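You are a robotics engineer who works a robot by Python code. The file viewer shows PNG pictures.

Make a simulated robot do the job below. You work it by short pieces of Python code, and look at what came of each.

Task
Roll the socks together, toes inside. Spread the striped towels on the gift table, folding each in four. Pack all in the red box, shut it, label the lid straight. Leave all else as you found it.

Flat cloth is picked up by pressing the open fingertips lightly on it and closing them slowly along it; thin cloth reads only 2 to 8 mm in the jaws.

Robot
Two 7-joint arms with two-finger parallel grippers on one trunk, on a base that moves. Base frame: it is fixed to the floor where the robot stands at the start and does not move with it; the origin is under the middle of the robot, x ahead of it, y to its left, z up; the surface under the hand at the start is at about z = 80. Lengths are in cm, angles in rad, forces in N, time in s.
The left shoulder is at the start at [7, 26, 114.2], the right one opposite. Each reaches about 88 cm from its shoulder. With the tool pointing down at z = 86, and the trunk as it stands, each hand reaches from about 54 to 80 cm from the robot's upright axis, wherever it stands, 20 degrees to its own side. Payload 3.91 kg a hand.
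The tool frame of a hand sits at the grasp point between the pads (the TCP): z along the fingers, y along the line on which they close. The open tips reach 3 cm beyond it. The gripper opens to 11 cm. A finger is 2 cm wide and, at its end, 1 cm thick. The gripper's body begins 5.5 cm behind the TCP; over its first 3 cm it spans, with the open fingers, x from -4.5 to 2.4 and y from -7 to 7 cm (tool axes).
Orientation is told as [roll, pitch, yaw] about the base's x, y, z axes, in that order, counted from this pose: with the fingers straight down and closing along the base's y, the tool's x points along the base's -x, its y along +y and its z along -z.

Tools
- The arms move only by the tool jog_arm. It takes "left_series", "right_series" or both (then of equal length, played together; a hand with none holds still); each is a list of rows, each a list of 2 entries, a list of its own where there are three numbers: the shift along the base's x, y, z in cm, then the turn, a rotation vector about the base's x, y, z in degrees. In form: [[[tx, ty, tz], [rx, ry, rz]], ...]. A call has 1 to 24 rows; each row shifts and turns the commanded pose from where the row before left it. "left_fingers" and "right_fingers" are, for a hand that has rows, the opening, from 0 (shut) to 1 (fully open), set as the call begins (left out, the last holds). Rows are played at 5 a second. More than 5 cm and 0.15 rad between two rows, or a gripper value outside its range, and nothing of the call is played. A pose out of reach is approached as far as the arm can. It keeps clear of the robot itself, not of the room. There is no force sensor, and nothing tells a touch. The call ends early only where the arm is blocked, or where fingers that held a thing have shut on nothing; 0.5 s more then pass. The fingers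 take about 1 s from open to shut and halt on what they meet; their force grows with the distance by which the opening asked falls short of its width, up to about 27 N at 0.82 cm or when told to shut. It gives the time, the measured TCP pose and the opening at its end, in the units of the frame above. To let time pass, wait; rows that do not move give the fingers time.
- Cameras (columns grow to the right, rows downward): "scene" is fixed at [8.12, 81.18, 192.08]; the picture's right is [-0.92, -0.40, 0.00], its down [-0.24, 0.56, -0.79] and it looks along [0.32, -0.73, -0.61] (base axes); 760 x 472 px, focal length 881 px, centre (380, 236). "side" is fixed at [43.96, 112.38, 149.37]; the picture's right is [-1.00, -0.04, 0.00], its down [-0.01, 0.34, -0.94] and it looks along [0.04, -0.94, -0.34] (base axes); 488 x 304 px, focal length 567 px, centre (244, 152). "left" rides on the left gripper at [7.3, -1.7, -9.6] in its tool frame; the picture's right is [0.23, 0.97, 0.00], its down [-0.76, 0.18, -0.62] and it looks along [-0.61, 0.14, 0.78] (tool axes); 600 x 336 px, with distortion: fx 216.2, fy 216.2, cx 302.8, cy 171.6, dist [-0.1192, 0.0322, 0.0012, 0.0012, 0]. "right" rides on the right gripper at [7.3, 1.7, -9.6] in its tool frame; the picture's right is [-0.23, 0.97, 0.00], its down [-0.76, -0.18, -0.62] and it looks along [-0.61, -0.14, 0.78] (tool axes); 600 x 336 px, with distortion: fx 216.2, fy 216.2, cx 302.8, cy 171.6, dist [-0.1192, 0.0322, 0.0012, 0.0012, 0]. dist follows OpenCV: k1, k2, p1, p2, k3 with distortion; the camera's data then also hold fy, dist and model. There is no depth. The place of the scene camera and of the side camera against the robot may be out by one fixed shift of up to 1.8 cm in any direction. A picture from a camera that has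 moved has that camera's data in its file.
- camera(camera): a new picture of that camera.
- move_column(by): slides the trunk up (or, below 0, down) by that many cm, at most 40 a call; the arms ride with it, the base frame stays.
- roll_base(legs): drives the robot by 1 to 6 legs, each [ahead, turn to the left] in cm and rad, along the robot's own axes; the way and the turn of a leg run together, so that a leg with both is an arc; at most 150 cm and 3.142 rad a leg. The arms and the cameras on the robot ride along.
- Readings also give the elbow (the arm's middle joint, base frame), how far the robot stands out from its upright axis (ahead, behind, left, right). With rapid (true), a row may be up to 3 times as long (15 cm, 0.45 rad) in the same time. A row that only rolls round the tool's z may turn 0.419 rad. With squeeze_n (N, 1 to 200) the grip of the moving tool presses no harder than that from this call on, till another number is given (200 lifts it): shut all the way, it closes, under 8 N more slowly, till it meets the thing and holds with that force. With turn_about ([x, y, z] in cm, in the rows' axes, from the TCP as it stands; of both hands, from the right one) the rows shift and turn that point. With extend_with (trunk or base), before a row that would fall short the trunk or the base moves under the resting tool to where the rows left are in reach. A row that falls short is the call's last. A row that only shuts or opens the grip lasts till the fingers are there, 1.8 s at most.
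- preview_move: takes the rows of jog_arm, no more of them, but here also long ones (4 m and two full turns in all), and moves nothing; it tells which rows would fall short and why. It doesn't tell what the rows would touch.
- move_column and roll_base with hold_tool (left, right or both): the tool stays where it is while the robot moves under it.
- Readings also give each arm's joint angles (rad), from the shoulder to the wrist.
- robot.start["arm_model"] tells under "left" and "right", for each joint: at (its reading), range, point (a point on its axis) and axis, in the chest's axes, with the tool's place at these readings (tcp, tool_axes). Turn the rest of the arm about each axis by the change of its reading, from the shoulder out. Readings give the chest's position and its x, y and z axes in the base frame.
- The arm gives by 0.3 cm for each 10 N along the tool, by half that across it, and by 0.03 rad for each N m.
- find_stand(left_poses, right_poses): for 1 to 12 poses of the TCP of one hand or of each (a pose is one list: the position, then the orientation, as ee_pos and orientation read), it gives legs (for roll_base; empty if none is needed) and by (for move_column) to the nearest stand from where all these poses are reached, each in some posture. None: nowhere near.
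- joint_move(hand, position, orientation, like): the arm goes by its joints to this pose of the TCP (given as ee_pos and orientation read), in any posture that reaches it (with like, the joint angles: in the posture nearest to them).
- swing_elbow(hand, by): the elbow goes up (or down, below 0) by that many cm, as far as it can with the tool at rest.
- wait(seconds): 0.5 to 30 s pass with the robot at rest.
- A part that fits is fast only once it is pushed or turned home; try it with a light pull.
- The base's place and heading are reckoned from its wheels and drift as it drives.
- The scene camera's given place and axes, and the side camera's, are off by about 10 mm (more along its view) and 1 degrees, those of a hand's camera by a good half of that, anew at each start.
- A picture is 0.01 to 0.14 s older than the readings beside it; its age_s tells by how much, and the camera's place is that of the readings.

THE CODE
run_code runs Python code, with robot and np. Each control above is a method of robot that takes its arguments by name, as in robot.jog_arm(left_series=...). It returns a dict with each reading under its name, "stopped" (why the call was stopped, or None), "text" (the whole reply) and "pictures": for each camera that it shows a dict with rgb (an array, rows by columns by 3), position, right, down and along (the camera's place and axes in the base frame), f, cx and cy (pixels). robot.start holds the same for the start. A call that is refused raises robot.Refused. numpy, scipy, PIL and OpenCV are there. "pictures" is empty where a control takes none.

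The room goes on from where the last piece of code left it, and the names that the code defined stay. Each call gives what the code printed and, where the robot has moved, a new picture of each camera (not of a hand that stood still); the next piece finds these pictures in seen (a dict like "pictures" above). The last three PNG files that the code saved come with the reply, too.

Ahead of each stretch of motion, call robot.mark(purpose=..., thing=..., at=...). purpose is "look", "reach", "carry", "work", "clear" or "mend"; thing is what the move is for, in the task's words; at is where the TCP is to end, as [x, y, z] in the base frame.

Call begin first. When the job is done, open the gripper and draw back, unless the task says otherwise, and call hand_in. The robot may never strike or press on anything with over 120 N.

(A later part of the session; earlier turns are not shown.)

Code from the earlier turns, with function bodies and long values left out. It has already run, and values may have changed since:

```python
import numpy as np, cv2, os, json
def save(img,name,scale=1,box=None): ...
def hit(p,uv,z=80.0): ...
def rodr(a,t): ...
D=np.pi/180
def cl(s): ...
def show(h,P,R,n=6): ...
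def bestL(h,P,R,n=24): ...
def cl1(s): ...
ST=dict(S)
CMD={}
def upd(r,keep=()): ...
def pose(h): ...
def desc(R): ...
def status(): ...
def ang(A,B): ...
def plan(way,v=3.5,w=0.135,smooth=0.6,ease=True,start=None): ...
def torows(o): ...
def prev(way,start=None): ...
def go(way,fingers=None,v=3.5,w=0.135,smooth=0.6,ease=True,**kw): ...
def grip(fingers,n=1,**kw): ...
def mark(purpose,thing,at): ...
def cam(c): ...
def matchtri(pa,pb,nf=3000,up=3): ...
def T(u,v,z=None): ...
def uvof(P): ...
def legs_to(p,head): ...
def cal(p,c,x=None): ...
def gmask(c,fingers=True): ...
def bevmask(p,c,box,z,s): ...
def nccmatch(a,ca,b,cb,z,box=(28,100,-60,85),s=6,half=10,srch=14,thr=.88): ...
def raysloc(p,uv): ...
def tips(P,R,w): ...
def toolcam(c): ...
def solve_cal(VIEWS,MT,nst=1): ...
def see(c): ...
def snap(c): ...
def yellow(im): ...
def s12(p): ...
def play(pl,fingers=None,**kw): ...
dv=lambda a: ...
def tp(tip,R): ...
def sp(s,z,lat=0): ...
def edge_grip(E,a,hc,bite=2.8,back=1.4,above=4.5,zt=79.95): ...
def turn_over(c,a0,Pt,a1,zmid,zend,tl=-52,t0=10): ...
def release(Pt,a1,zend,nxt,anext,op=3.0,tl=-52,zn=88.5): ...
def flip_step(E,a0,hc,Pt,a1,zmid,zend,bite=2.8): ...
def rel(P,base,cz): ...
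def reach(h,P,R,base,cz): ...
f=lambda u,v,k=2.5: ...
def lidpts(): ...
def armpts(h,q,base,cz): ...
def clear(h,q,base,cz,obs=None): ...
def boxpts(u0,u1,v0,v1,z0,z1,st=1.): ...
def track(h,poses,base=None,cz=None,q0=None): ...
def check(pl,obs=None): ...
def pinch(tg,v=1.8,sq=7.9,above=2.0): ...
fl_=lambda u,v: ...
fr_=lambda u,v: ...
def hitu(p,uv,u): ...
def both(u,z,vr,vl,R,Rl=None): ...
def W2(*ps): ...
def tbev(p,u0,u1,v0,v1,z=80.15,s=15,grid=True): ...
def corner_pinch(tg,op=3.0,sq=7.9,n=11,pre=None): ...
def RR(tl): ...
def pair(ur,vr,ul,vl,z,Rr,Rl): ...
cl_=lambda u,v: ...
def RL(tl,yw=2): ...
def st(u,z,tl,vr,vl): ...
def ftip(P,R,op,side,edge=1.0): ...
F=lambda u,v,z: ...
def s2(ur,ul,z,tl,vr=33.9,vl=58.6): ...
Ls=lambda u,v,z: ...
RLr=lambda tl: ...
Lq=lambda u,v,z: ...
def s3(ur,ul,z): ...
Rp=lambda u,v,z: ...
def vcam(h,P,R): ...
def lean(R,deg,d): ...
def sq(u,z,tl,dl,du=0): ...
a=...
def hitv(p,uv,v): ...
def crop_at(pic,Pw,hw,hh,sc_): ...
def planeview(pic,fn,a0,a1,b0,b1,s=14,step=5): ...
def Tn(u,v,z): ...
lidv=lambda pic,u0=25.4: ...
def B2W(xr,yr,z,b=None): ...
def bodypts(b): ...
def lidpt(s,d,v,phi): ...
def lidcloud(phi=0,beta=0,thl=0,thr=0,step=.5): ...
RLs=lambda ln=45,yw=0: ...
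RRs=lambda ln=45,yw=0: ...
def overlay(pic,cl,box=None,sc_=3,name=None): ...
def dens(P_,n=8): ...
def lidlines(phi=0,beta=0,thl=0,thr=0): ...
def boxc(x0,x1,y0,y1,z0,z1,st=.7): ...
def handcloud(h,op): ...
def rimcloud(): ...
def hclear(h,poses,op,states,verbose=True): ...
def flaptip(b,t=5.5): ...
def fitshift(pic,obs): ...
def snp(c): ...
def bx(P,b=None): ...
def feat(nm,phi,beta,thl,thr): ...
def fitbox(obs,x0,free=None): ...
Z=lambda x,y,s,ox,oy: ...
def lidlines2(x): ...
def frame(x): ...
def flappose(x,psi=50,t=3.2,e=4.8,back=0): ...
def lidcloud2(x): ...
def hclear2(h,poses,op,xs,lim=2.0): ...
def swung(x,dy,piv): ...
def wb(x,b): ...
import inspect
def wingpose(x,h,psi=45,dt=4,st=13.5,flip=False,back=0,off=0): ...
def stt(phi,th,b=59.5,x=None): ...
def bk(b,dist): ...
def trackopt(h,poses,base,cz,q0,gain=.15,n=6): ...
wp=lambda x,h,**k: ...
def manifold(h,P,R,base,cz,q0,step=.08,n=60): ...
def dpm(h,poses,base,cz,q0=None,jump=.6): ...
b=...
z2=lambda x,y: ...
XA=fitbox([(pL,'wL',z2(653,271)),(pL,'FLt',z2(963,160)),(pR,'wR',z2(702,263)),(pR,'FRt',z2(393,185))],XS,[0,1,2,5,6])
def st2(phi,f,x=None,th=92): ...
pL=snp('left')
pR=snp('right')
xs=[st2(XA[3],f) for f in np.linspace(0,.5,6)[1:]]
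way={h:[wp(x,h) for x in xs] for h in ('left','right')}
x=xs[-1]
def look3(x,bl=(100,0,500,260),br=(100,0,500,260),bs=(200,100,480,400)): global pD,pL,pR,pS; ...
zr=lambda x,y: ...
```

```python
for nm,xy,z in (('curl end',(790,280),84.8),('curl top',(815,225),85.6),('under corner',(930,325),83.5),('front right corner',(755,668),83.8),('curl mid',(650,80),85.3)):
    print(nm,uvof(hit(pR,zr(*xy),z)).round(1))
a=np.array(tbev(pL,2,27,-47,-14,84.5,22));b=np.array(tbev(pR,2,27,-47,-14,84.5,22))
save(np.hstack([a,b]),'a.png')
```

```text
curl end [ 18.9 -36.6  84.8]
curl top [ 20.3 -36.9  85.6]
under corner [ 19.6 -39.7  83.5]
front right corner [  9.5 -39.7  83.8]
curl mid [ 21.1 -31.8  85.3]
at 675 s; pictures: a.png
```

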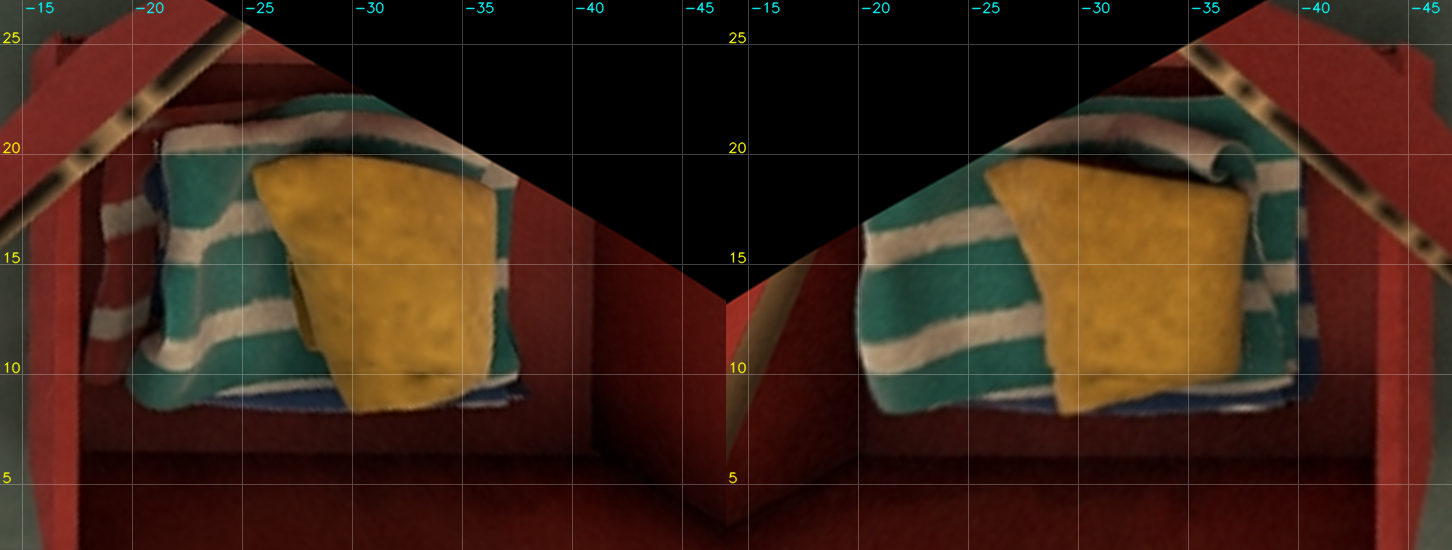

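```python
xs=[st2(XA[3],f) for f in np.linspace(.5,1,6)[1:]]
way={h:[wp(x,h) for x in xs] for h in ('left','right')}
r=go(way,fingers={'left':0,'right':0},v=2,w=.11,smooth=.3);status()
look3(xs[-1])
xs=[st2(p,1) for p in np.linspace(0,45,10)[1:]]
t=prev({h:[wp(x,h) for x in xs] for h in ('left','right')})
print(ST['left_elbow'],ST['right_elbow'])
```

```text
t 677.4 stopped None base [-2.67, -34.37, 0.1] chest [-2.46, -34.59, 137.61]
  left [53.89, -15.88, 107.22] yaw/tilt/dir [-171.6, 15.4, 9.0] grip 0.23 q [1.65, 0.29, -1.86, 1.64, -1.25, -0.21, -0.18]
  right [56.52, -42.2, 107.2] yaw/tilt/dir [-176.5, 15.2, 3.0] grip 0.23 q [1.66, 0.3, -1.89, 1.65, -1.23, -0.2, -0.19]
preview: left hand would fall short: row 8, 9 (row 8: joint 3, 5 at its end (1 is at the shoulder); short by 0.6 cm and 0.035 rad; another posture of the arm reaches the last pose; with extend_with the robot looks for a place from which the rows are in reach)
right hand would fall short: row 8, 9 (row 8: joint 3, 5 at its end (1 is at the shoulder); short by 0.6 cm and 0.035 rad; another posture of the arm reaches the last pose; with extend_with the robot looks for a place from which the rows are in reach)
[38.0, 3.6, 139.5] [44.6, -64.4, 139.9]
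at 678 s; pictures: scene, right, left, side, a.png, b.png, c.png
```

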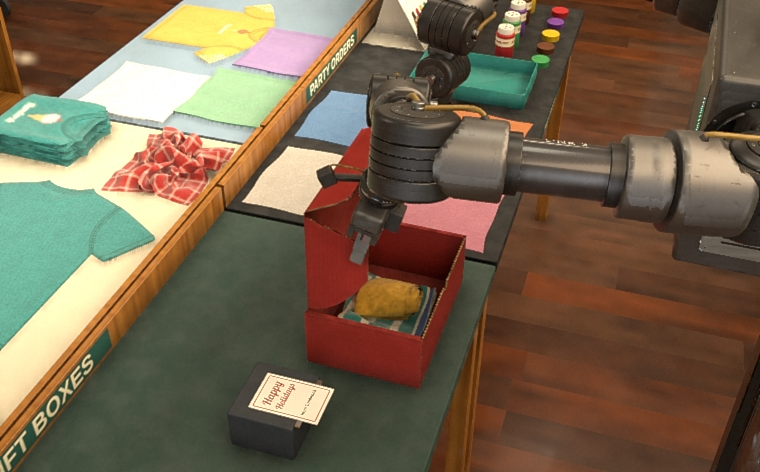

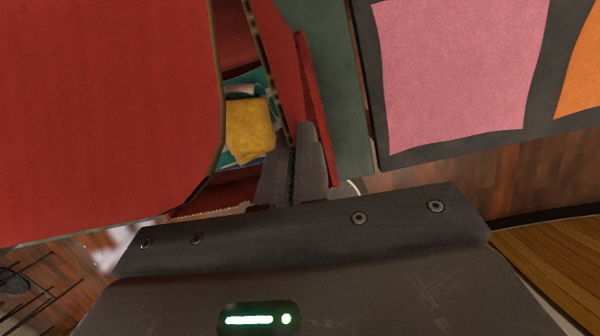

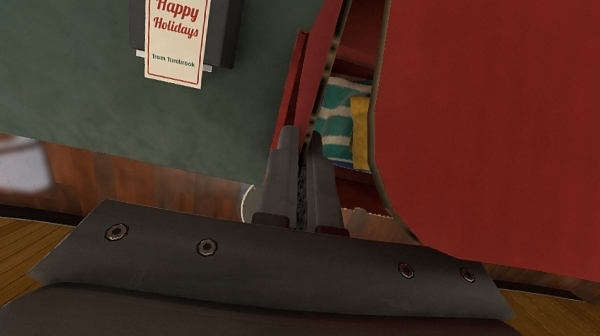

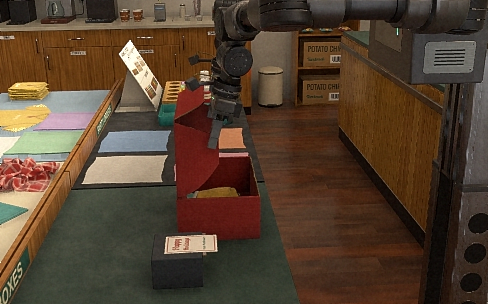

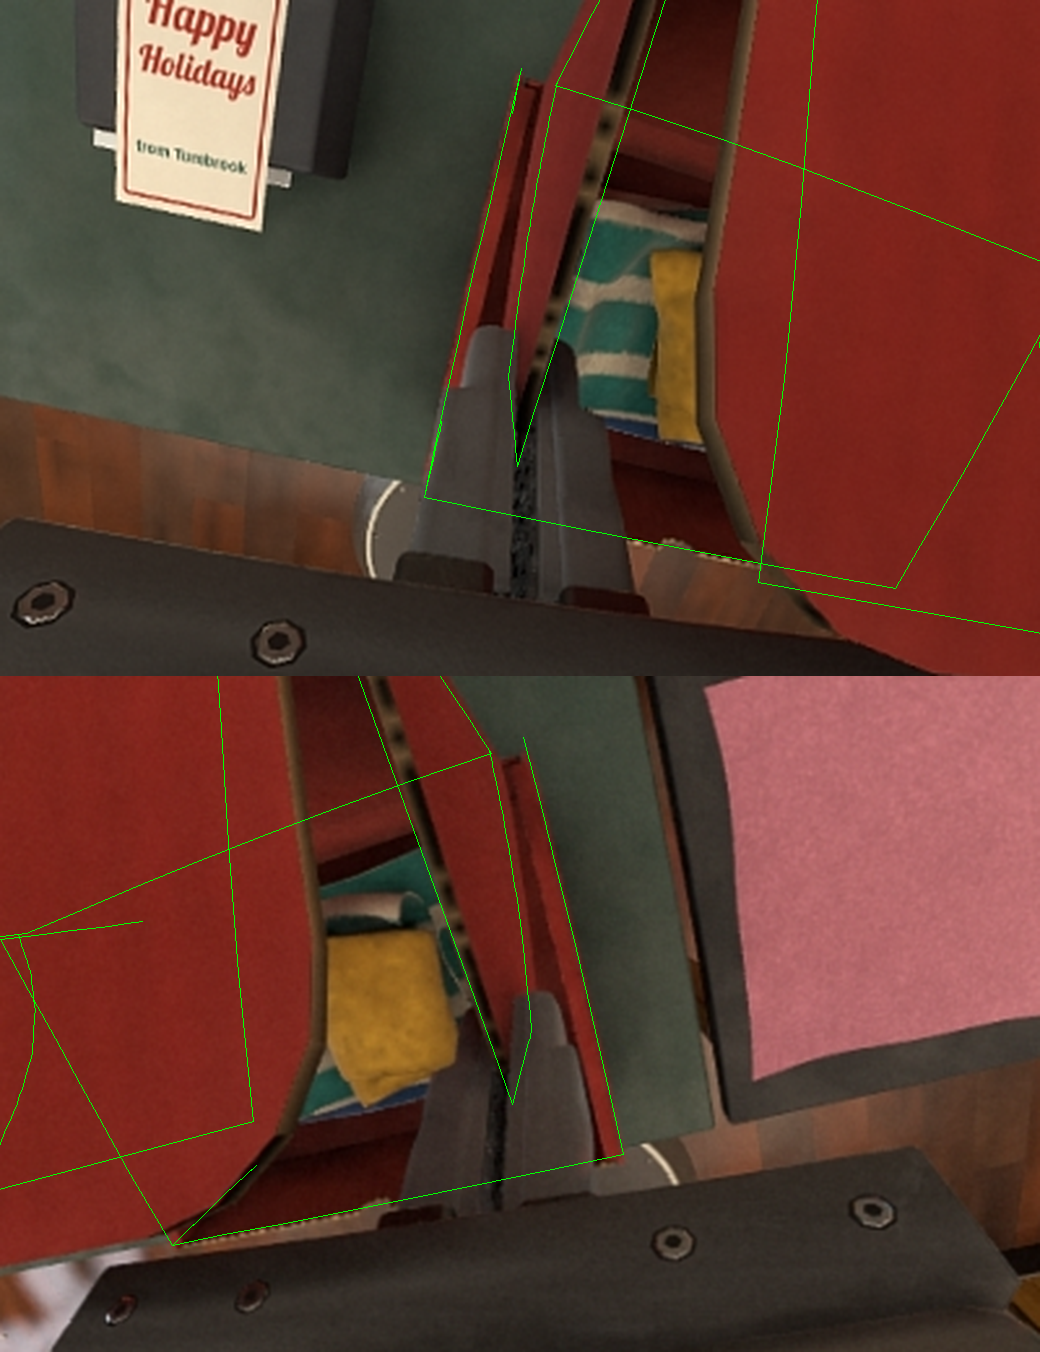

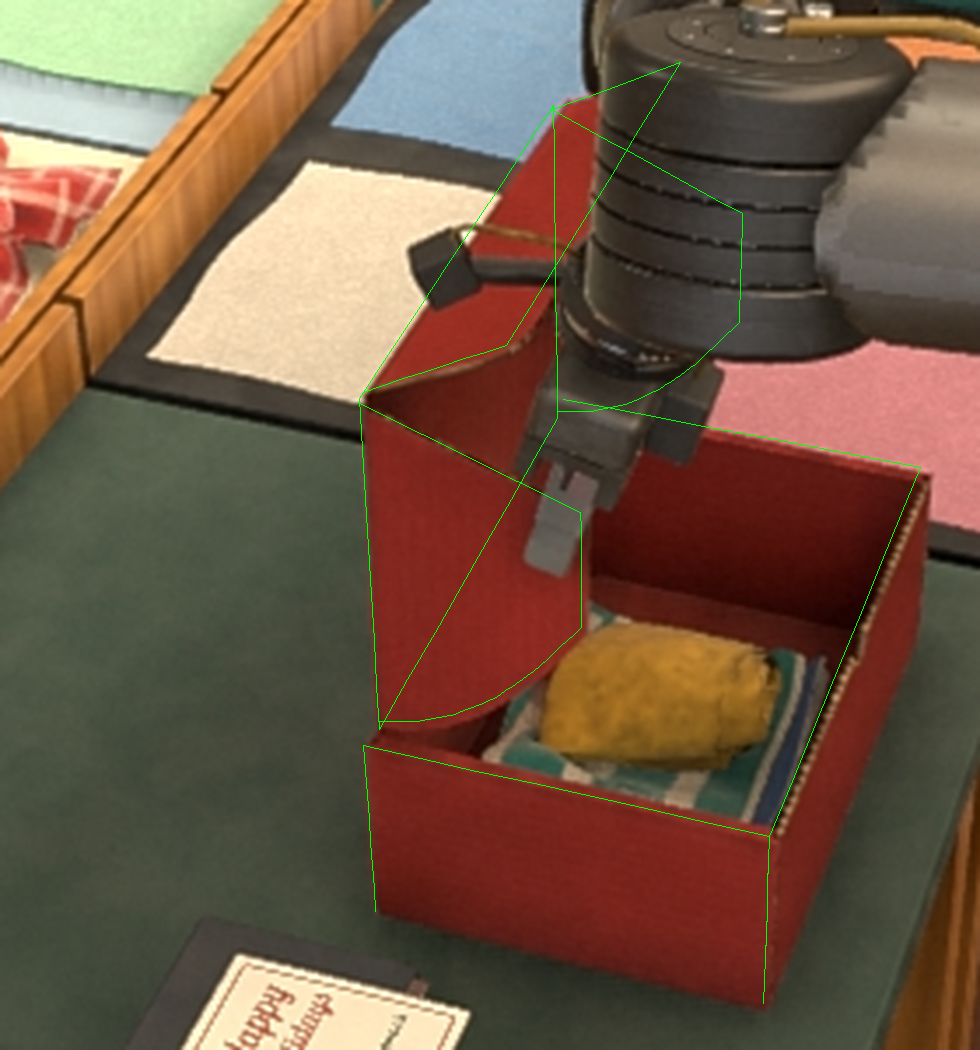

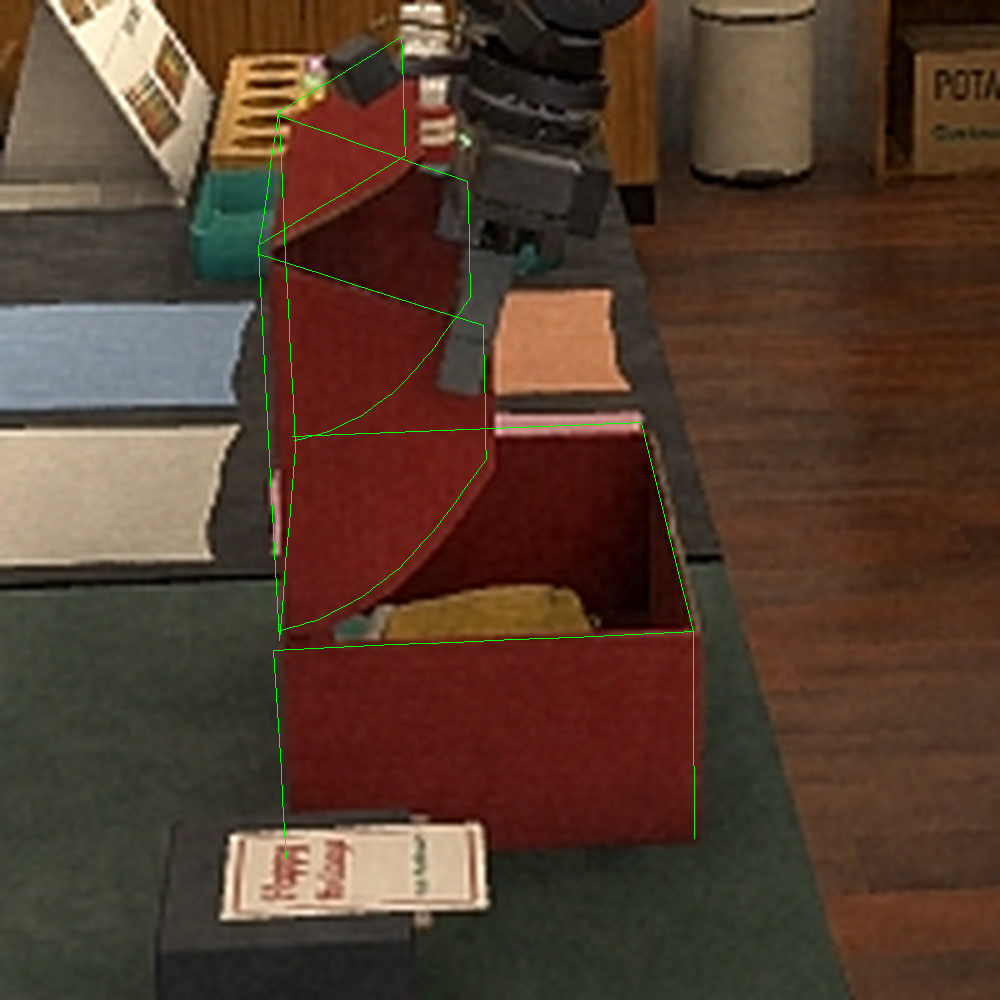

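```python
keepC={h:CMD[h] for h in CMD}
mark('work','lid of the red box',wp(st2(45,1),'left')[0])
r=upd(robot.roll_base(legs=[[-6,0]],hold_tool='both'));status()
for h in CMD: print(h,(CMD[h][0]-keepC[h][0]).round(2),round(ang(CMD[h][1],keepC[h][1]),4))
xs=[st2(p,1) for p in np.linspace(0,45,10)[1:]]
t=prev({h:[wp(x,h) for x in xs] for h in ('left','right')})
look3(st2(XA[3],1))
```

```text
t 679.6 stopped None base [-8.32, -35.32, 0.098] chest [-8.29, -35.22, 137.61]
  left [54.02, -15.9, 107.14] yaw/tilt/dir [-171.7, 15.3, 9.0] grip 0.23 q [1.63, 0.22, -1.88, 1.34, -1.19, -0.12, -0.4]
  right [56.63, -42.24, 107.12] yaw/tilt/dir [-176.6, 15.1, 3.0] grip 0.23 q [1.65, 0.23, -1.9, 1.35, -1.18, -0.1, -0.4]
left [0.04 0.11 0.09] 0.009
right [-0.01 -0.14  0.07] 0.0082
preview: every row is in reach
at 680 s; pictures: scene, side, a.png, b.png, c.png
```

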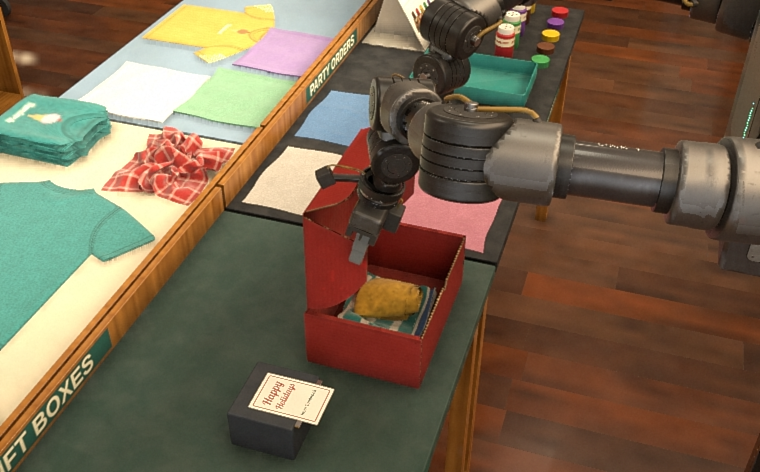

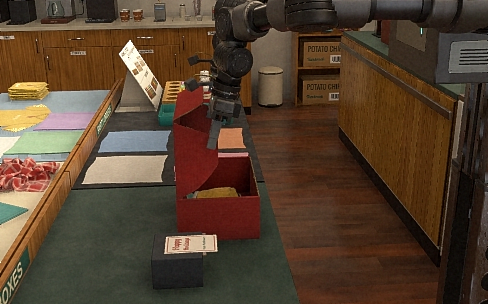

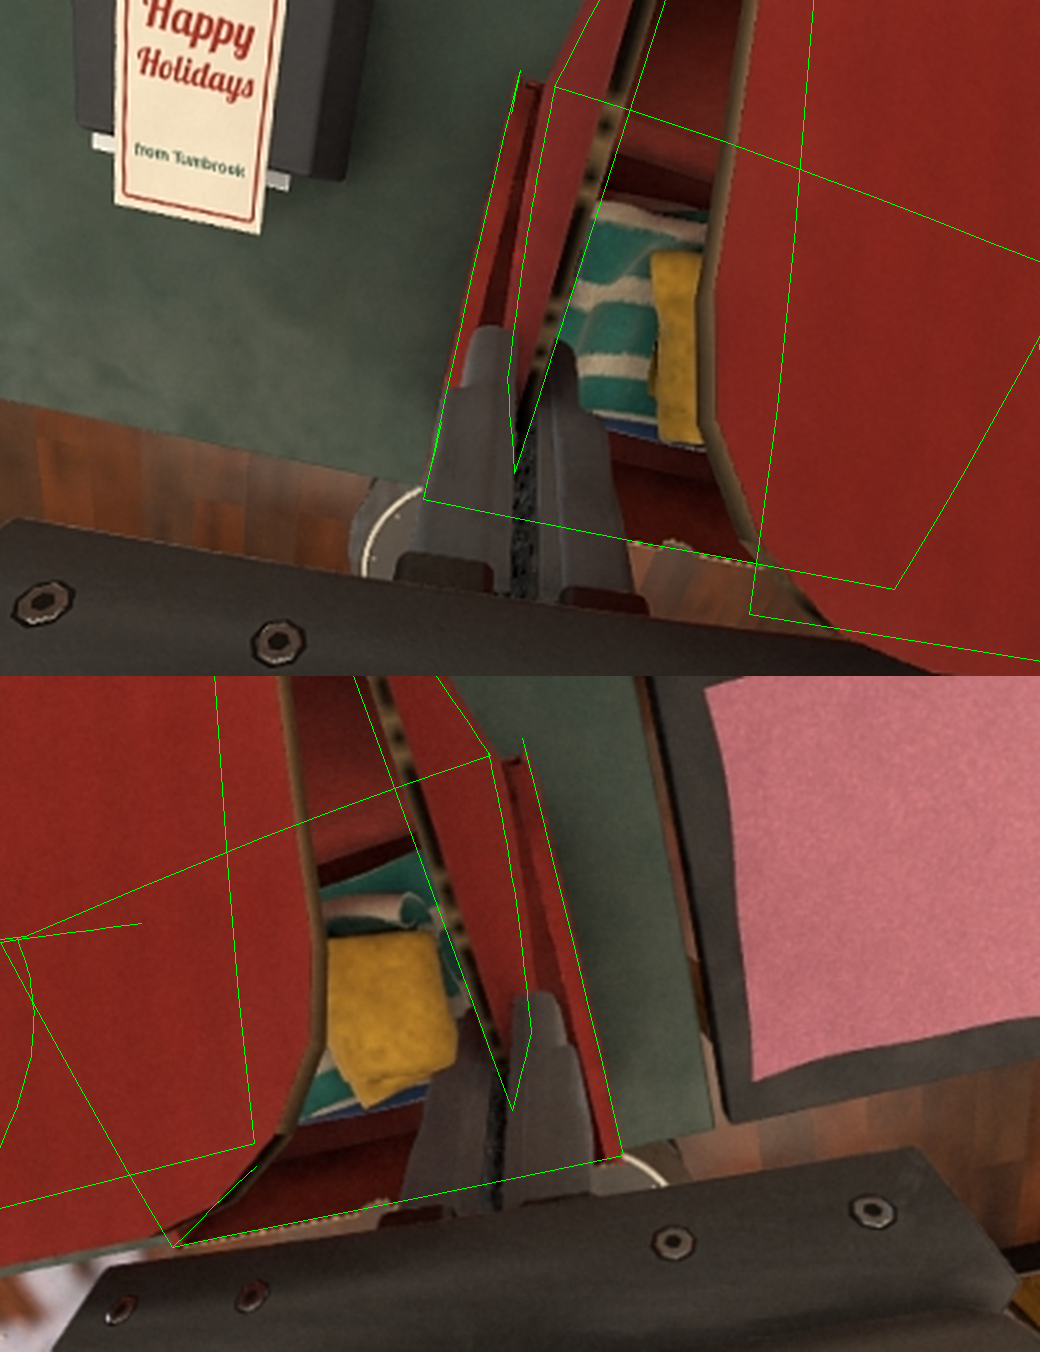

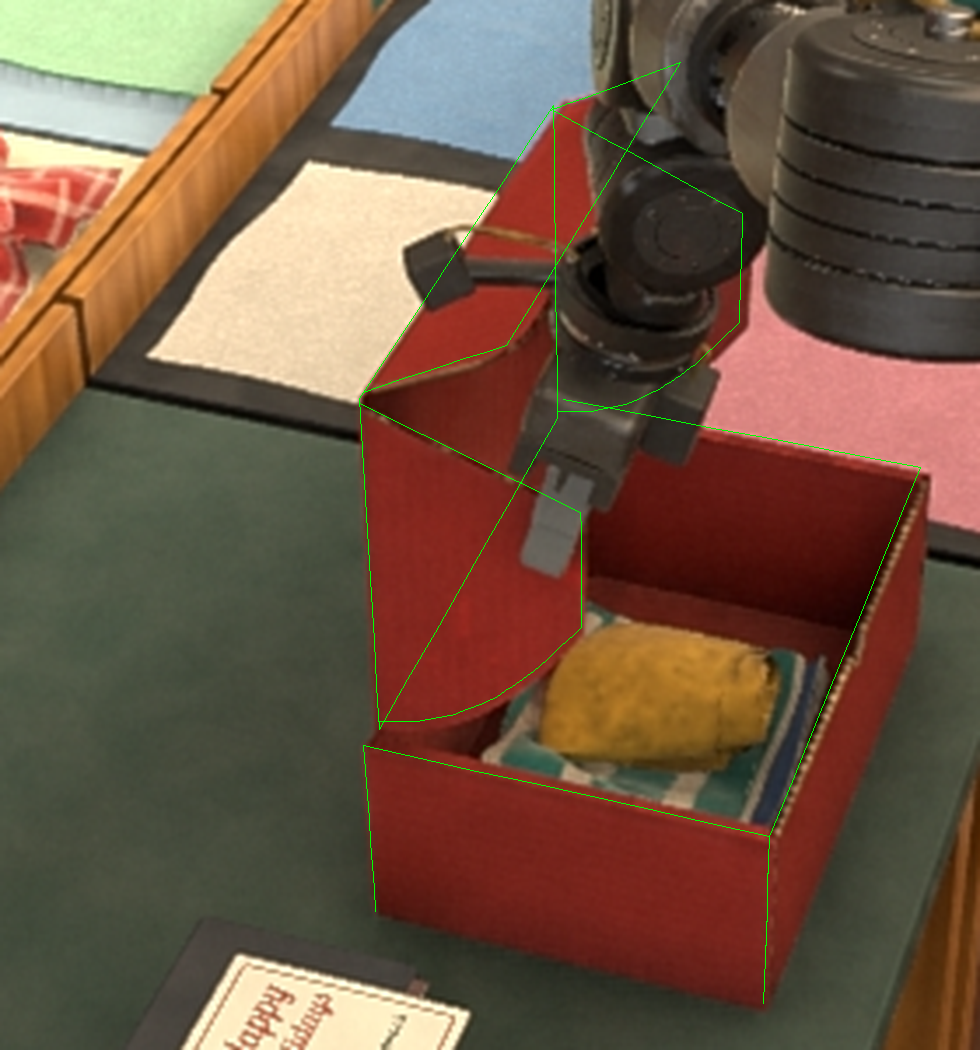

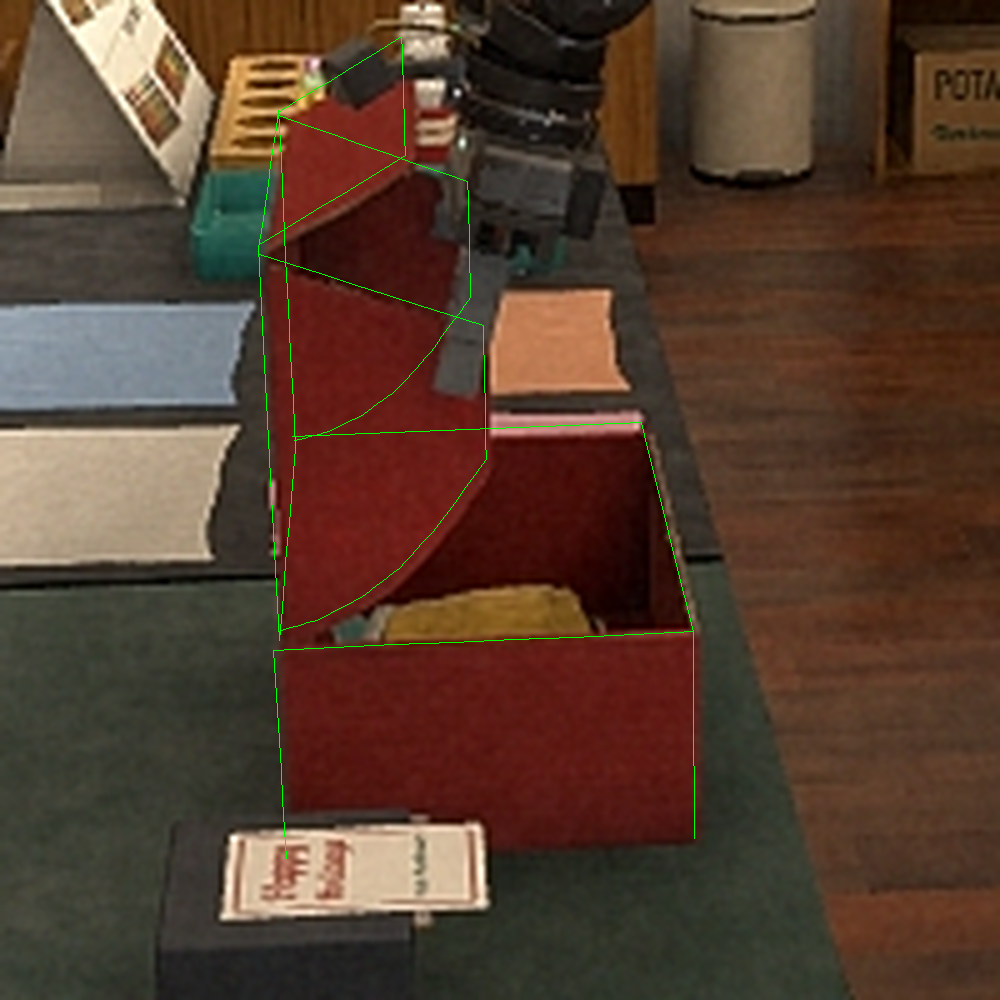

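```python
C0={h:(keepC[h][0].copy(),keepC[h][1].copy()) for h in keepC}
o_,s_,d_,w_=frame(XA);AX=o_+.3*d_
def hinged(pose_,dphi,ax=None):
    ax=AX if ax is None else ax;Q=rodr(np.cross(s_,d_),dphi*D);return (ax+Q@(pose_[0]-ax),Q@pose_[1])
print(np.round(hinged(C0['left'],45-XA[3])[0]-wp(st2(45,1),'left')[0],2))
way={h:[hinged(C0[h],p) for p in np.linspace(0,27,7)[1:]] for h in C0}
r=go(way,fingers={'left':0,'right':0},v=1.6,w=.1,smooth=.3);status()
XB=st2(27,1);XB[0]-=.3
look3(XB)
```

```text
[-0.09 -0.01  0.21]
t 681.6 stopped None base [-8.31, -35.32, 0.098] chest [-8.4, -35.23, 137.61]
  left [47.84, -16.61, 101.18] yaw/tilt/dir [-171.7, 42.2, 7.0] grip 0.23 q [1.48, 0.29, -2.01, 1.82, -1.08, -0.93, -0.06]
  right [50.5, -42.82, 101.13] yaw/tilt/dir [-176.8, 42.3, 5.0] grip 0.23 q [1.49, 0.3, -2.02, 1.82, -1.05, -0.93, -0.08]
at 682 s; pictures: scene, right, left, side, a.png, b.png, c.png
```

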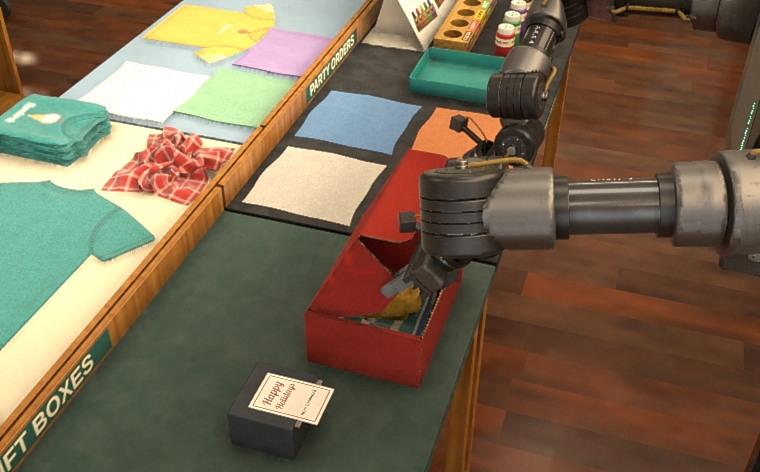

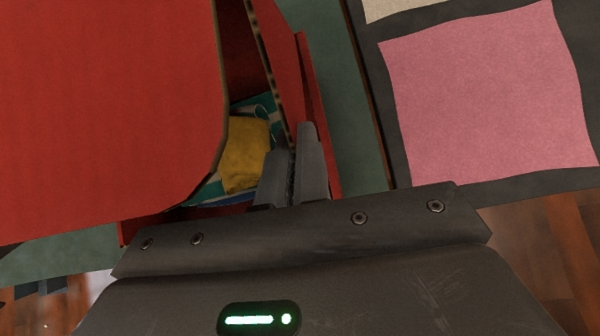

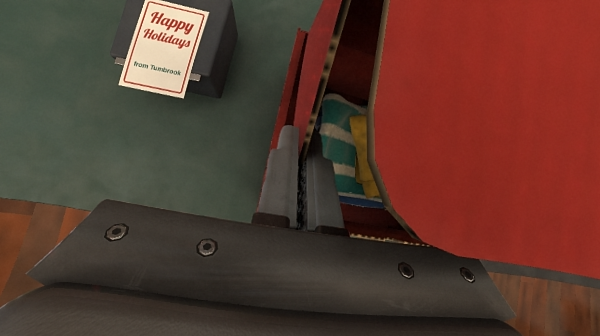

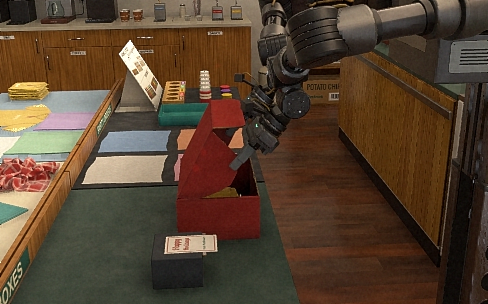

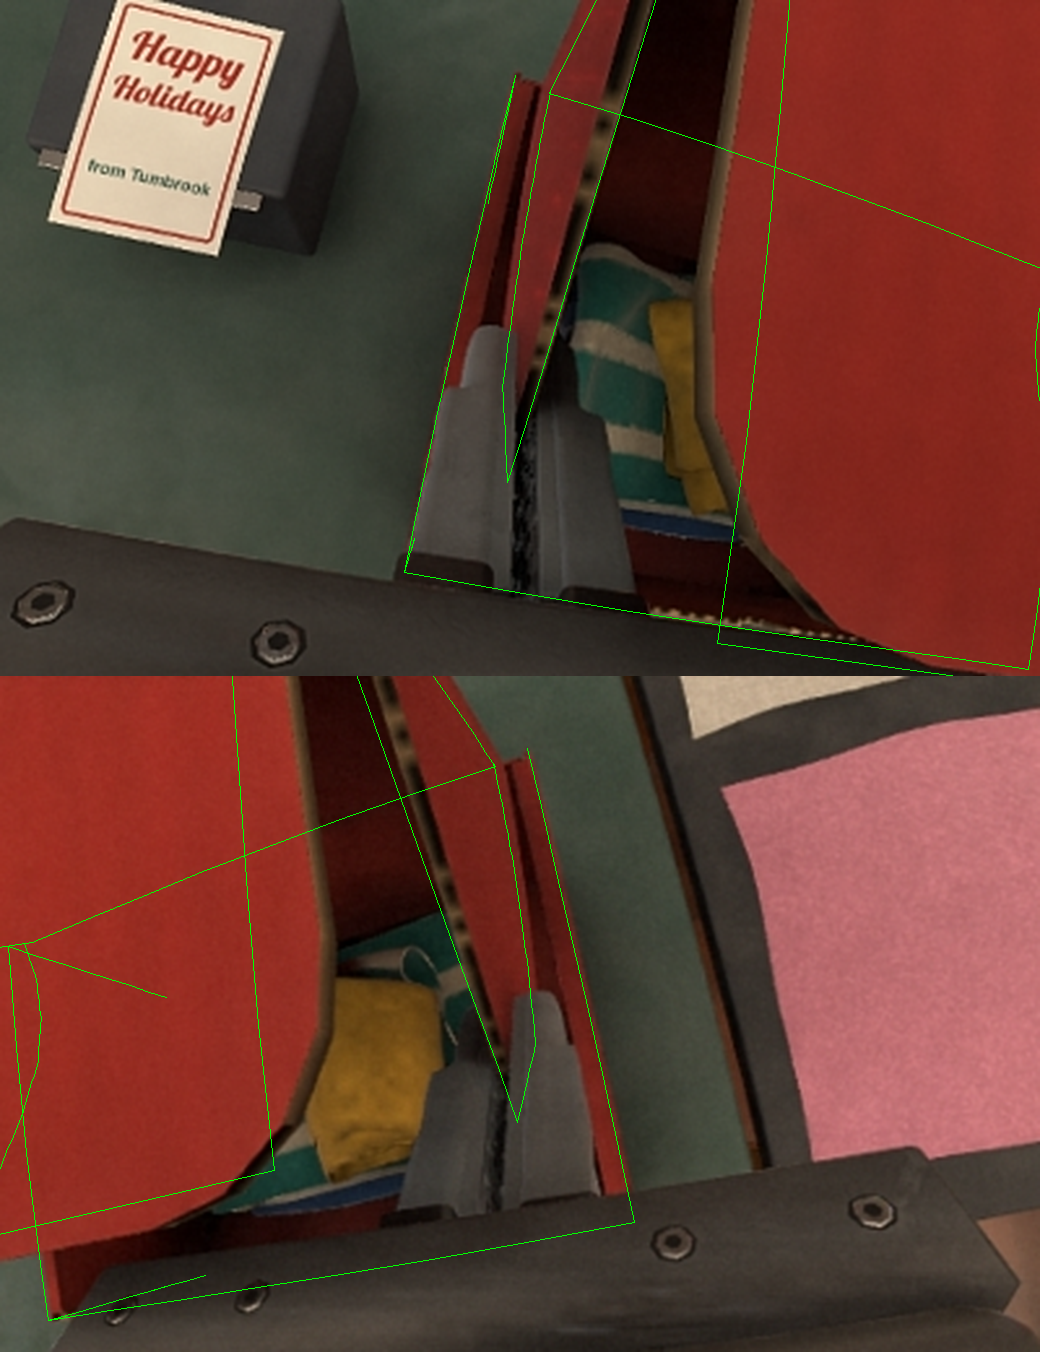

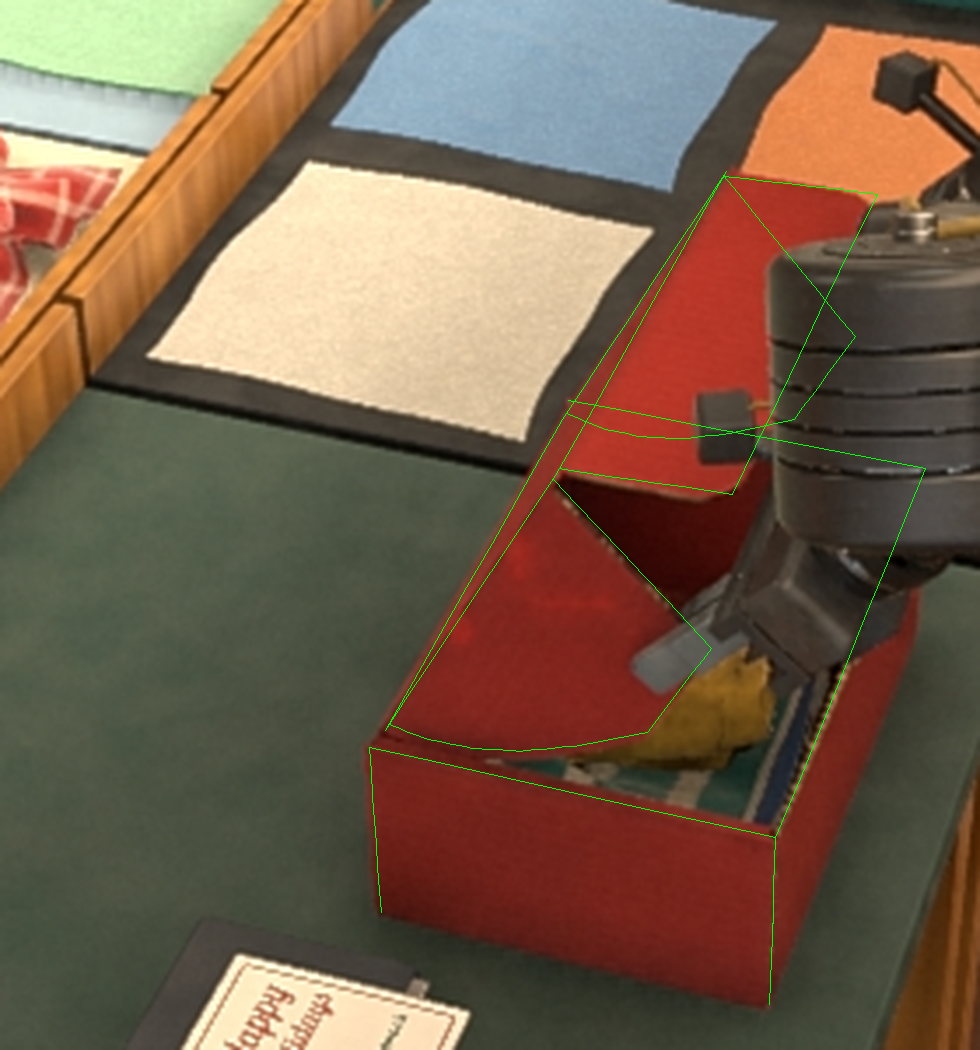

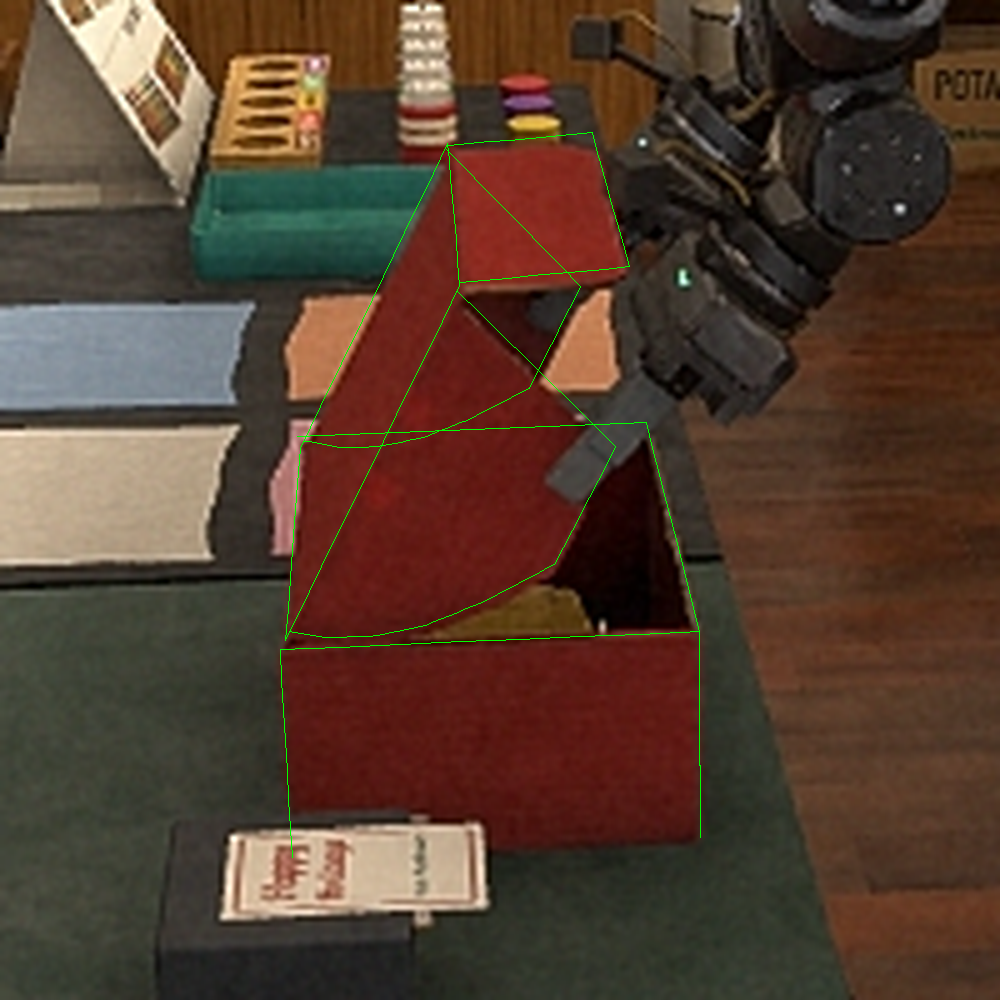

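```python
way={h:[hinged(C0[h],p) for p in np.linspace(27,45,5)[1:]] for h in C0}
r=go(way,fingers={'left':0,'right':0},v=1.6,w=.1,smooth=.3);status()
XB=st2(45.3,1);XB[0]-=.3
look3(XB)
```

```text
t 683.3 stopped None base [-8.31, -35.32, 0.098] chest [-8.41, -35.2, 137.62]
  left [45.61, -16.82, 95.88] yaw/tilt/dir [-171.7, 60.3, 6.0] grip 0.23 q [1.37, 0.2, -2.29, 1.79, -0.76, -1.4, -0.07]
  right [48.26, -43.08, 95.8] yaw/tilt/dir [-176.7, 60.6, 5.0] grip 0.23 q [1.39, 0.18, -2.35, 1.79, -0.71, -1.39, -0.06]
at 683 s; pictures: scene, right, left, side, a.png, b.png, c.png
```

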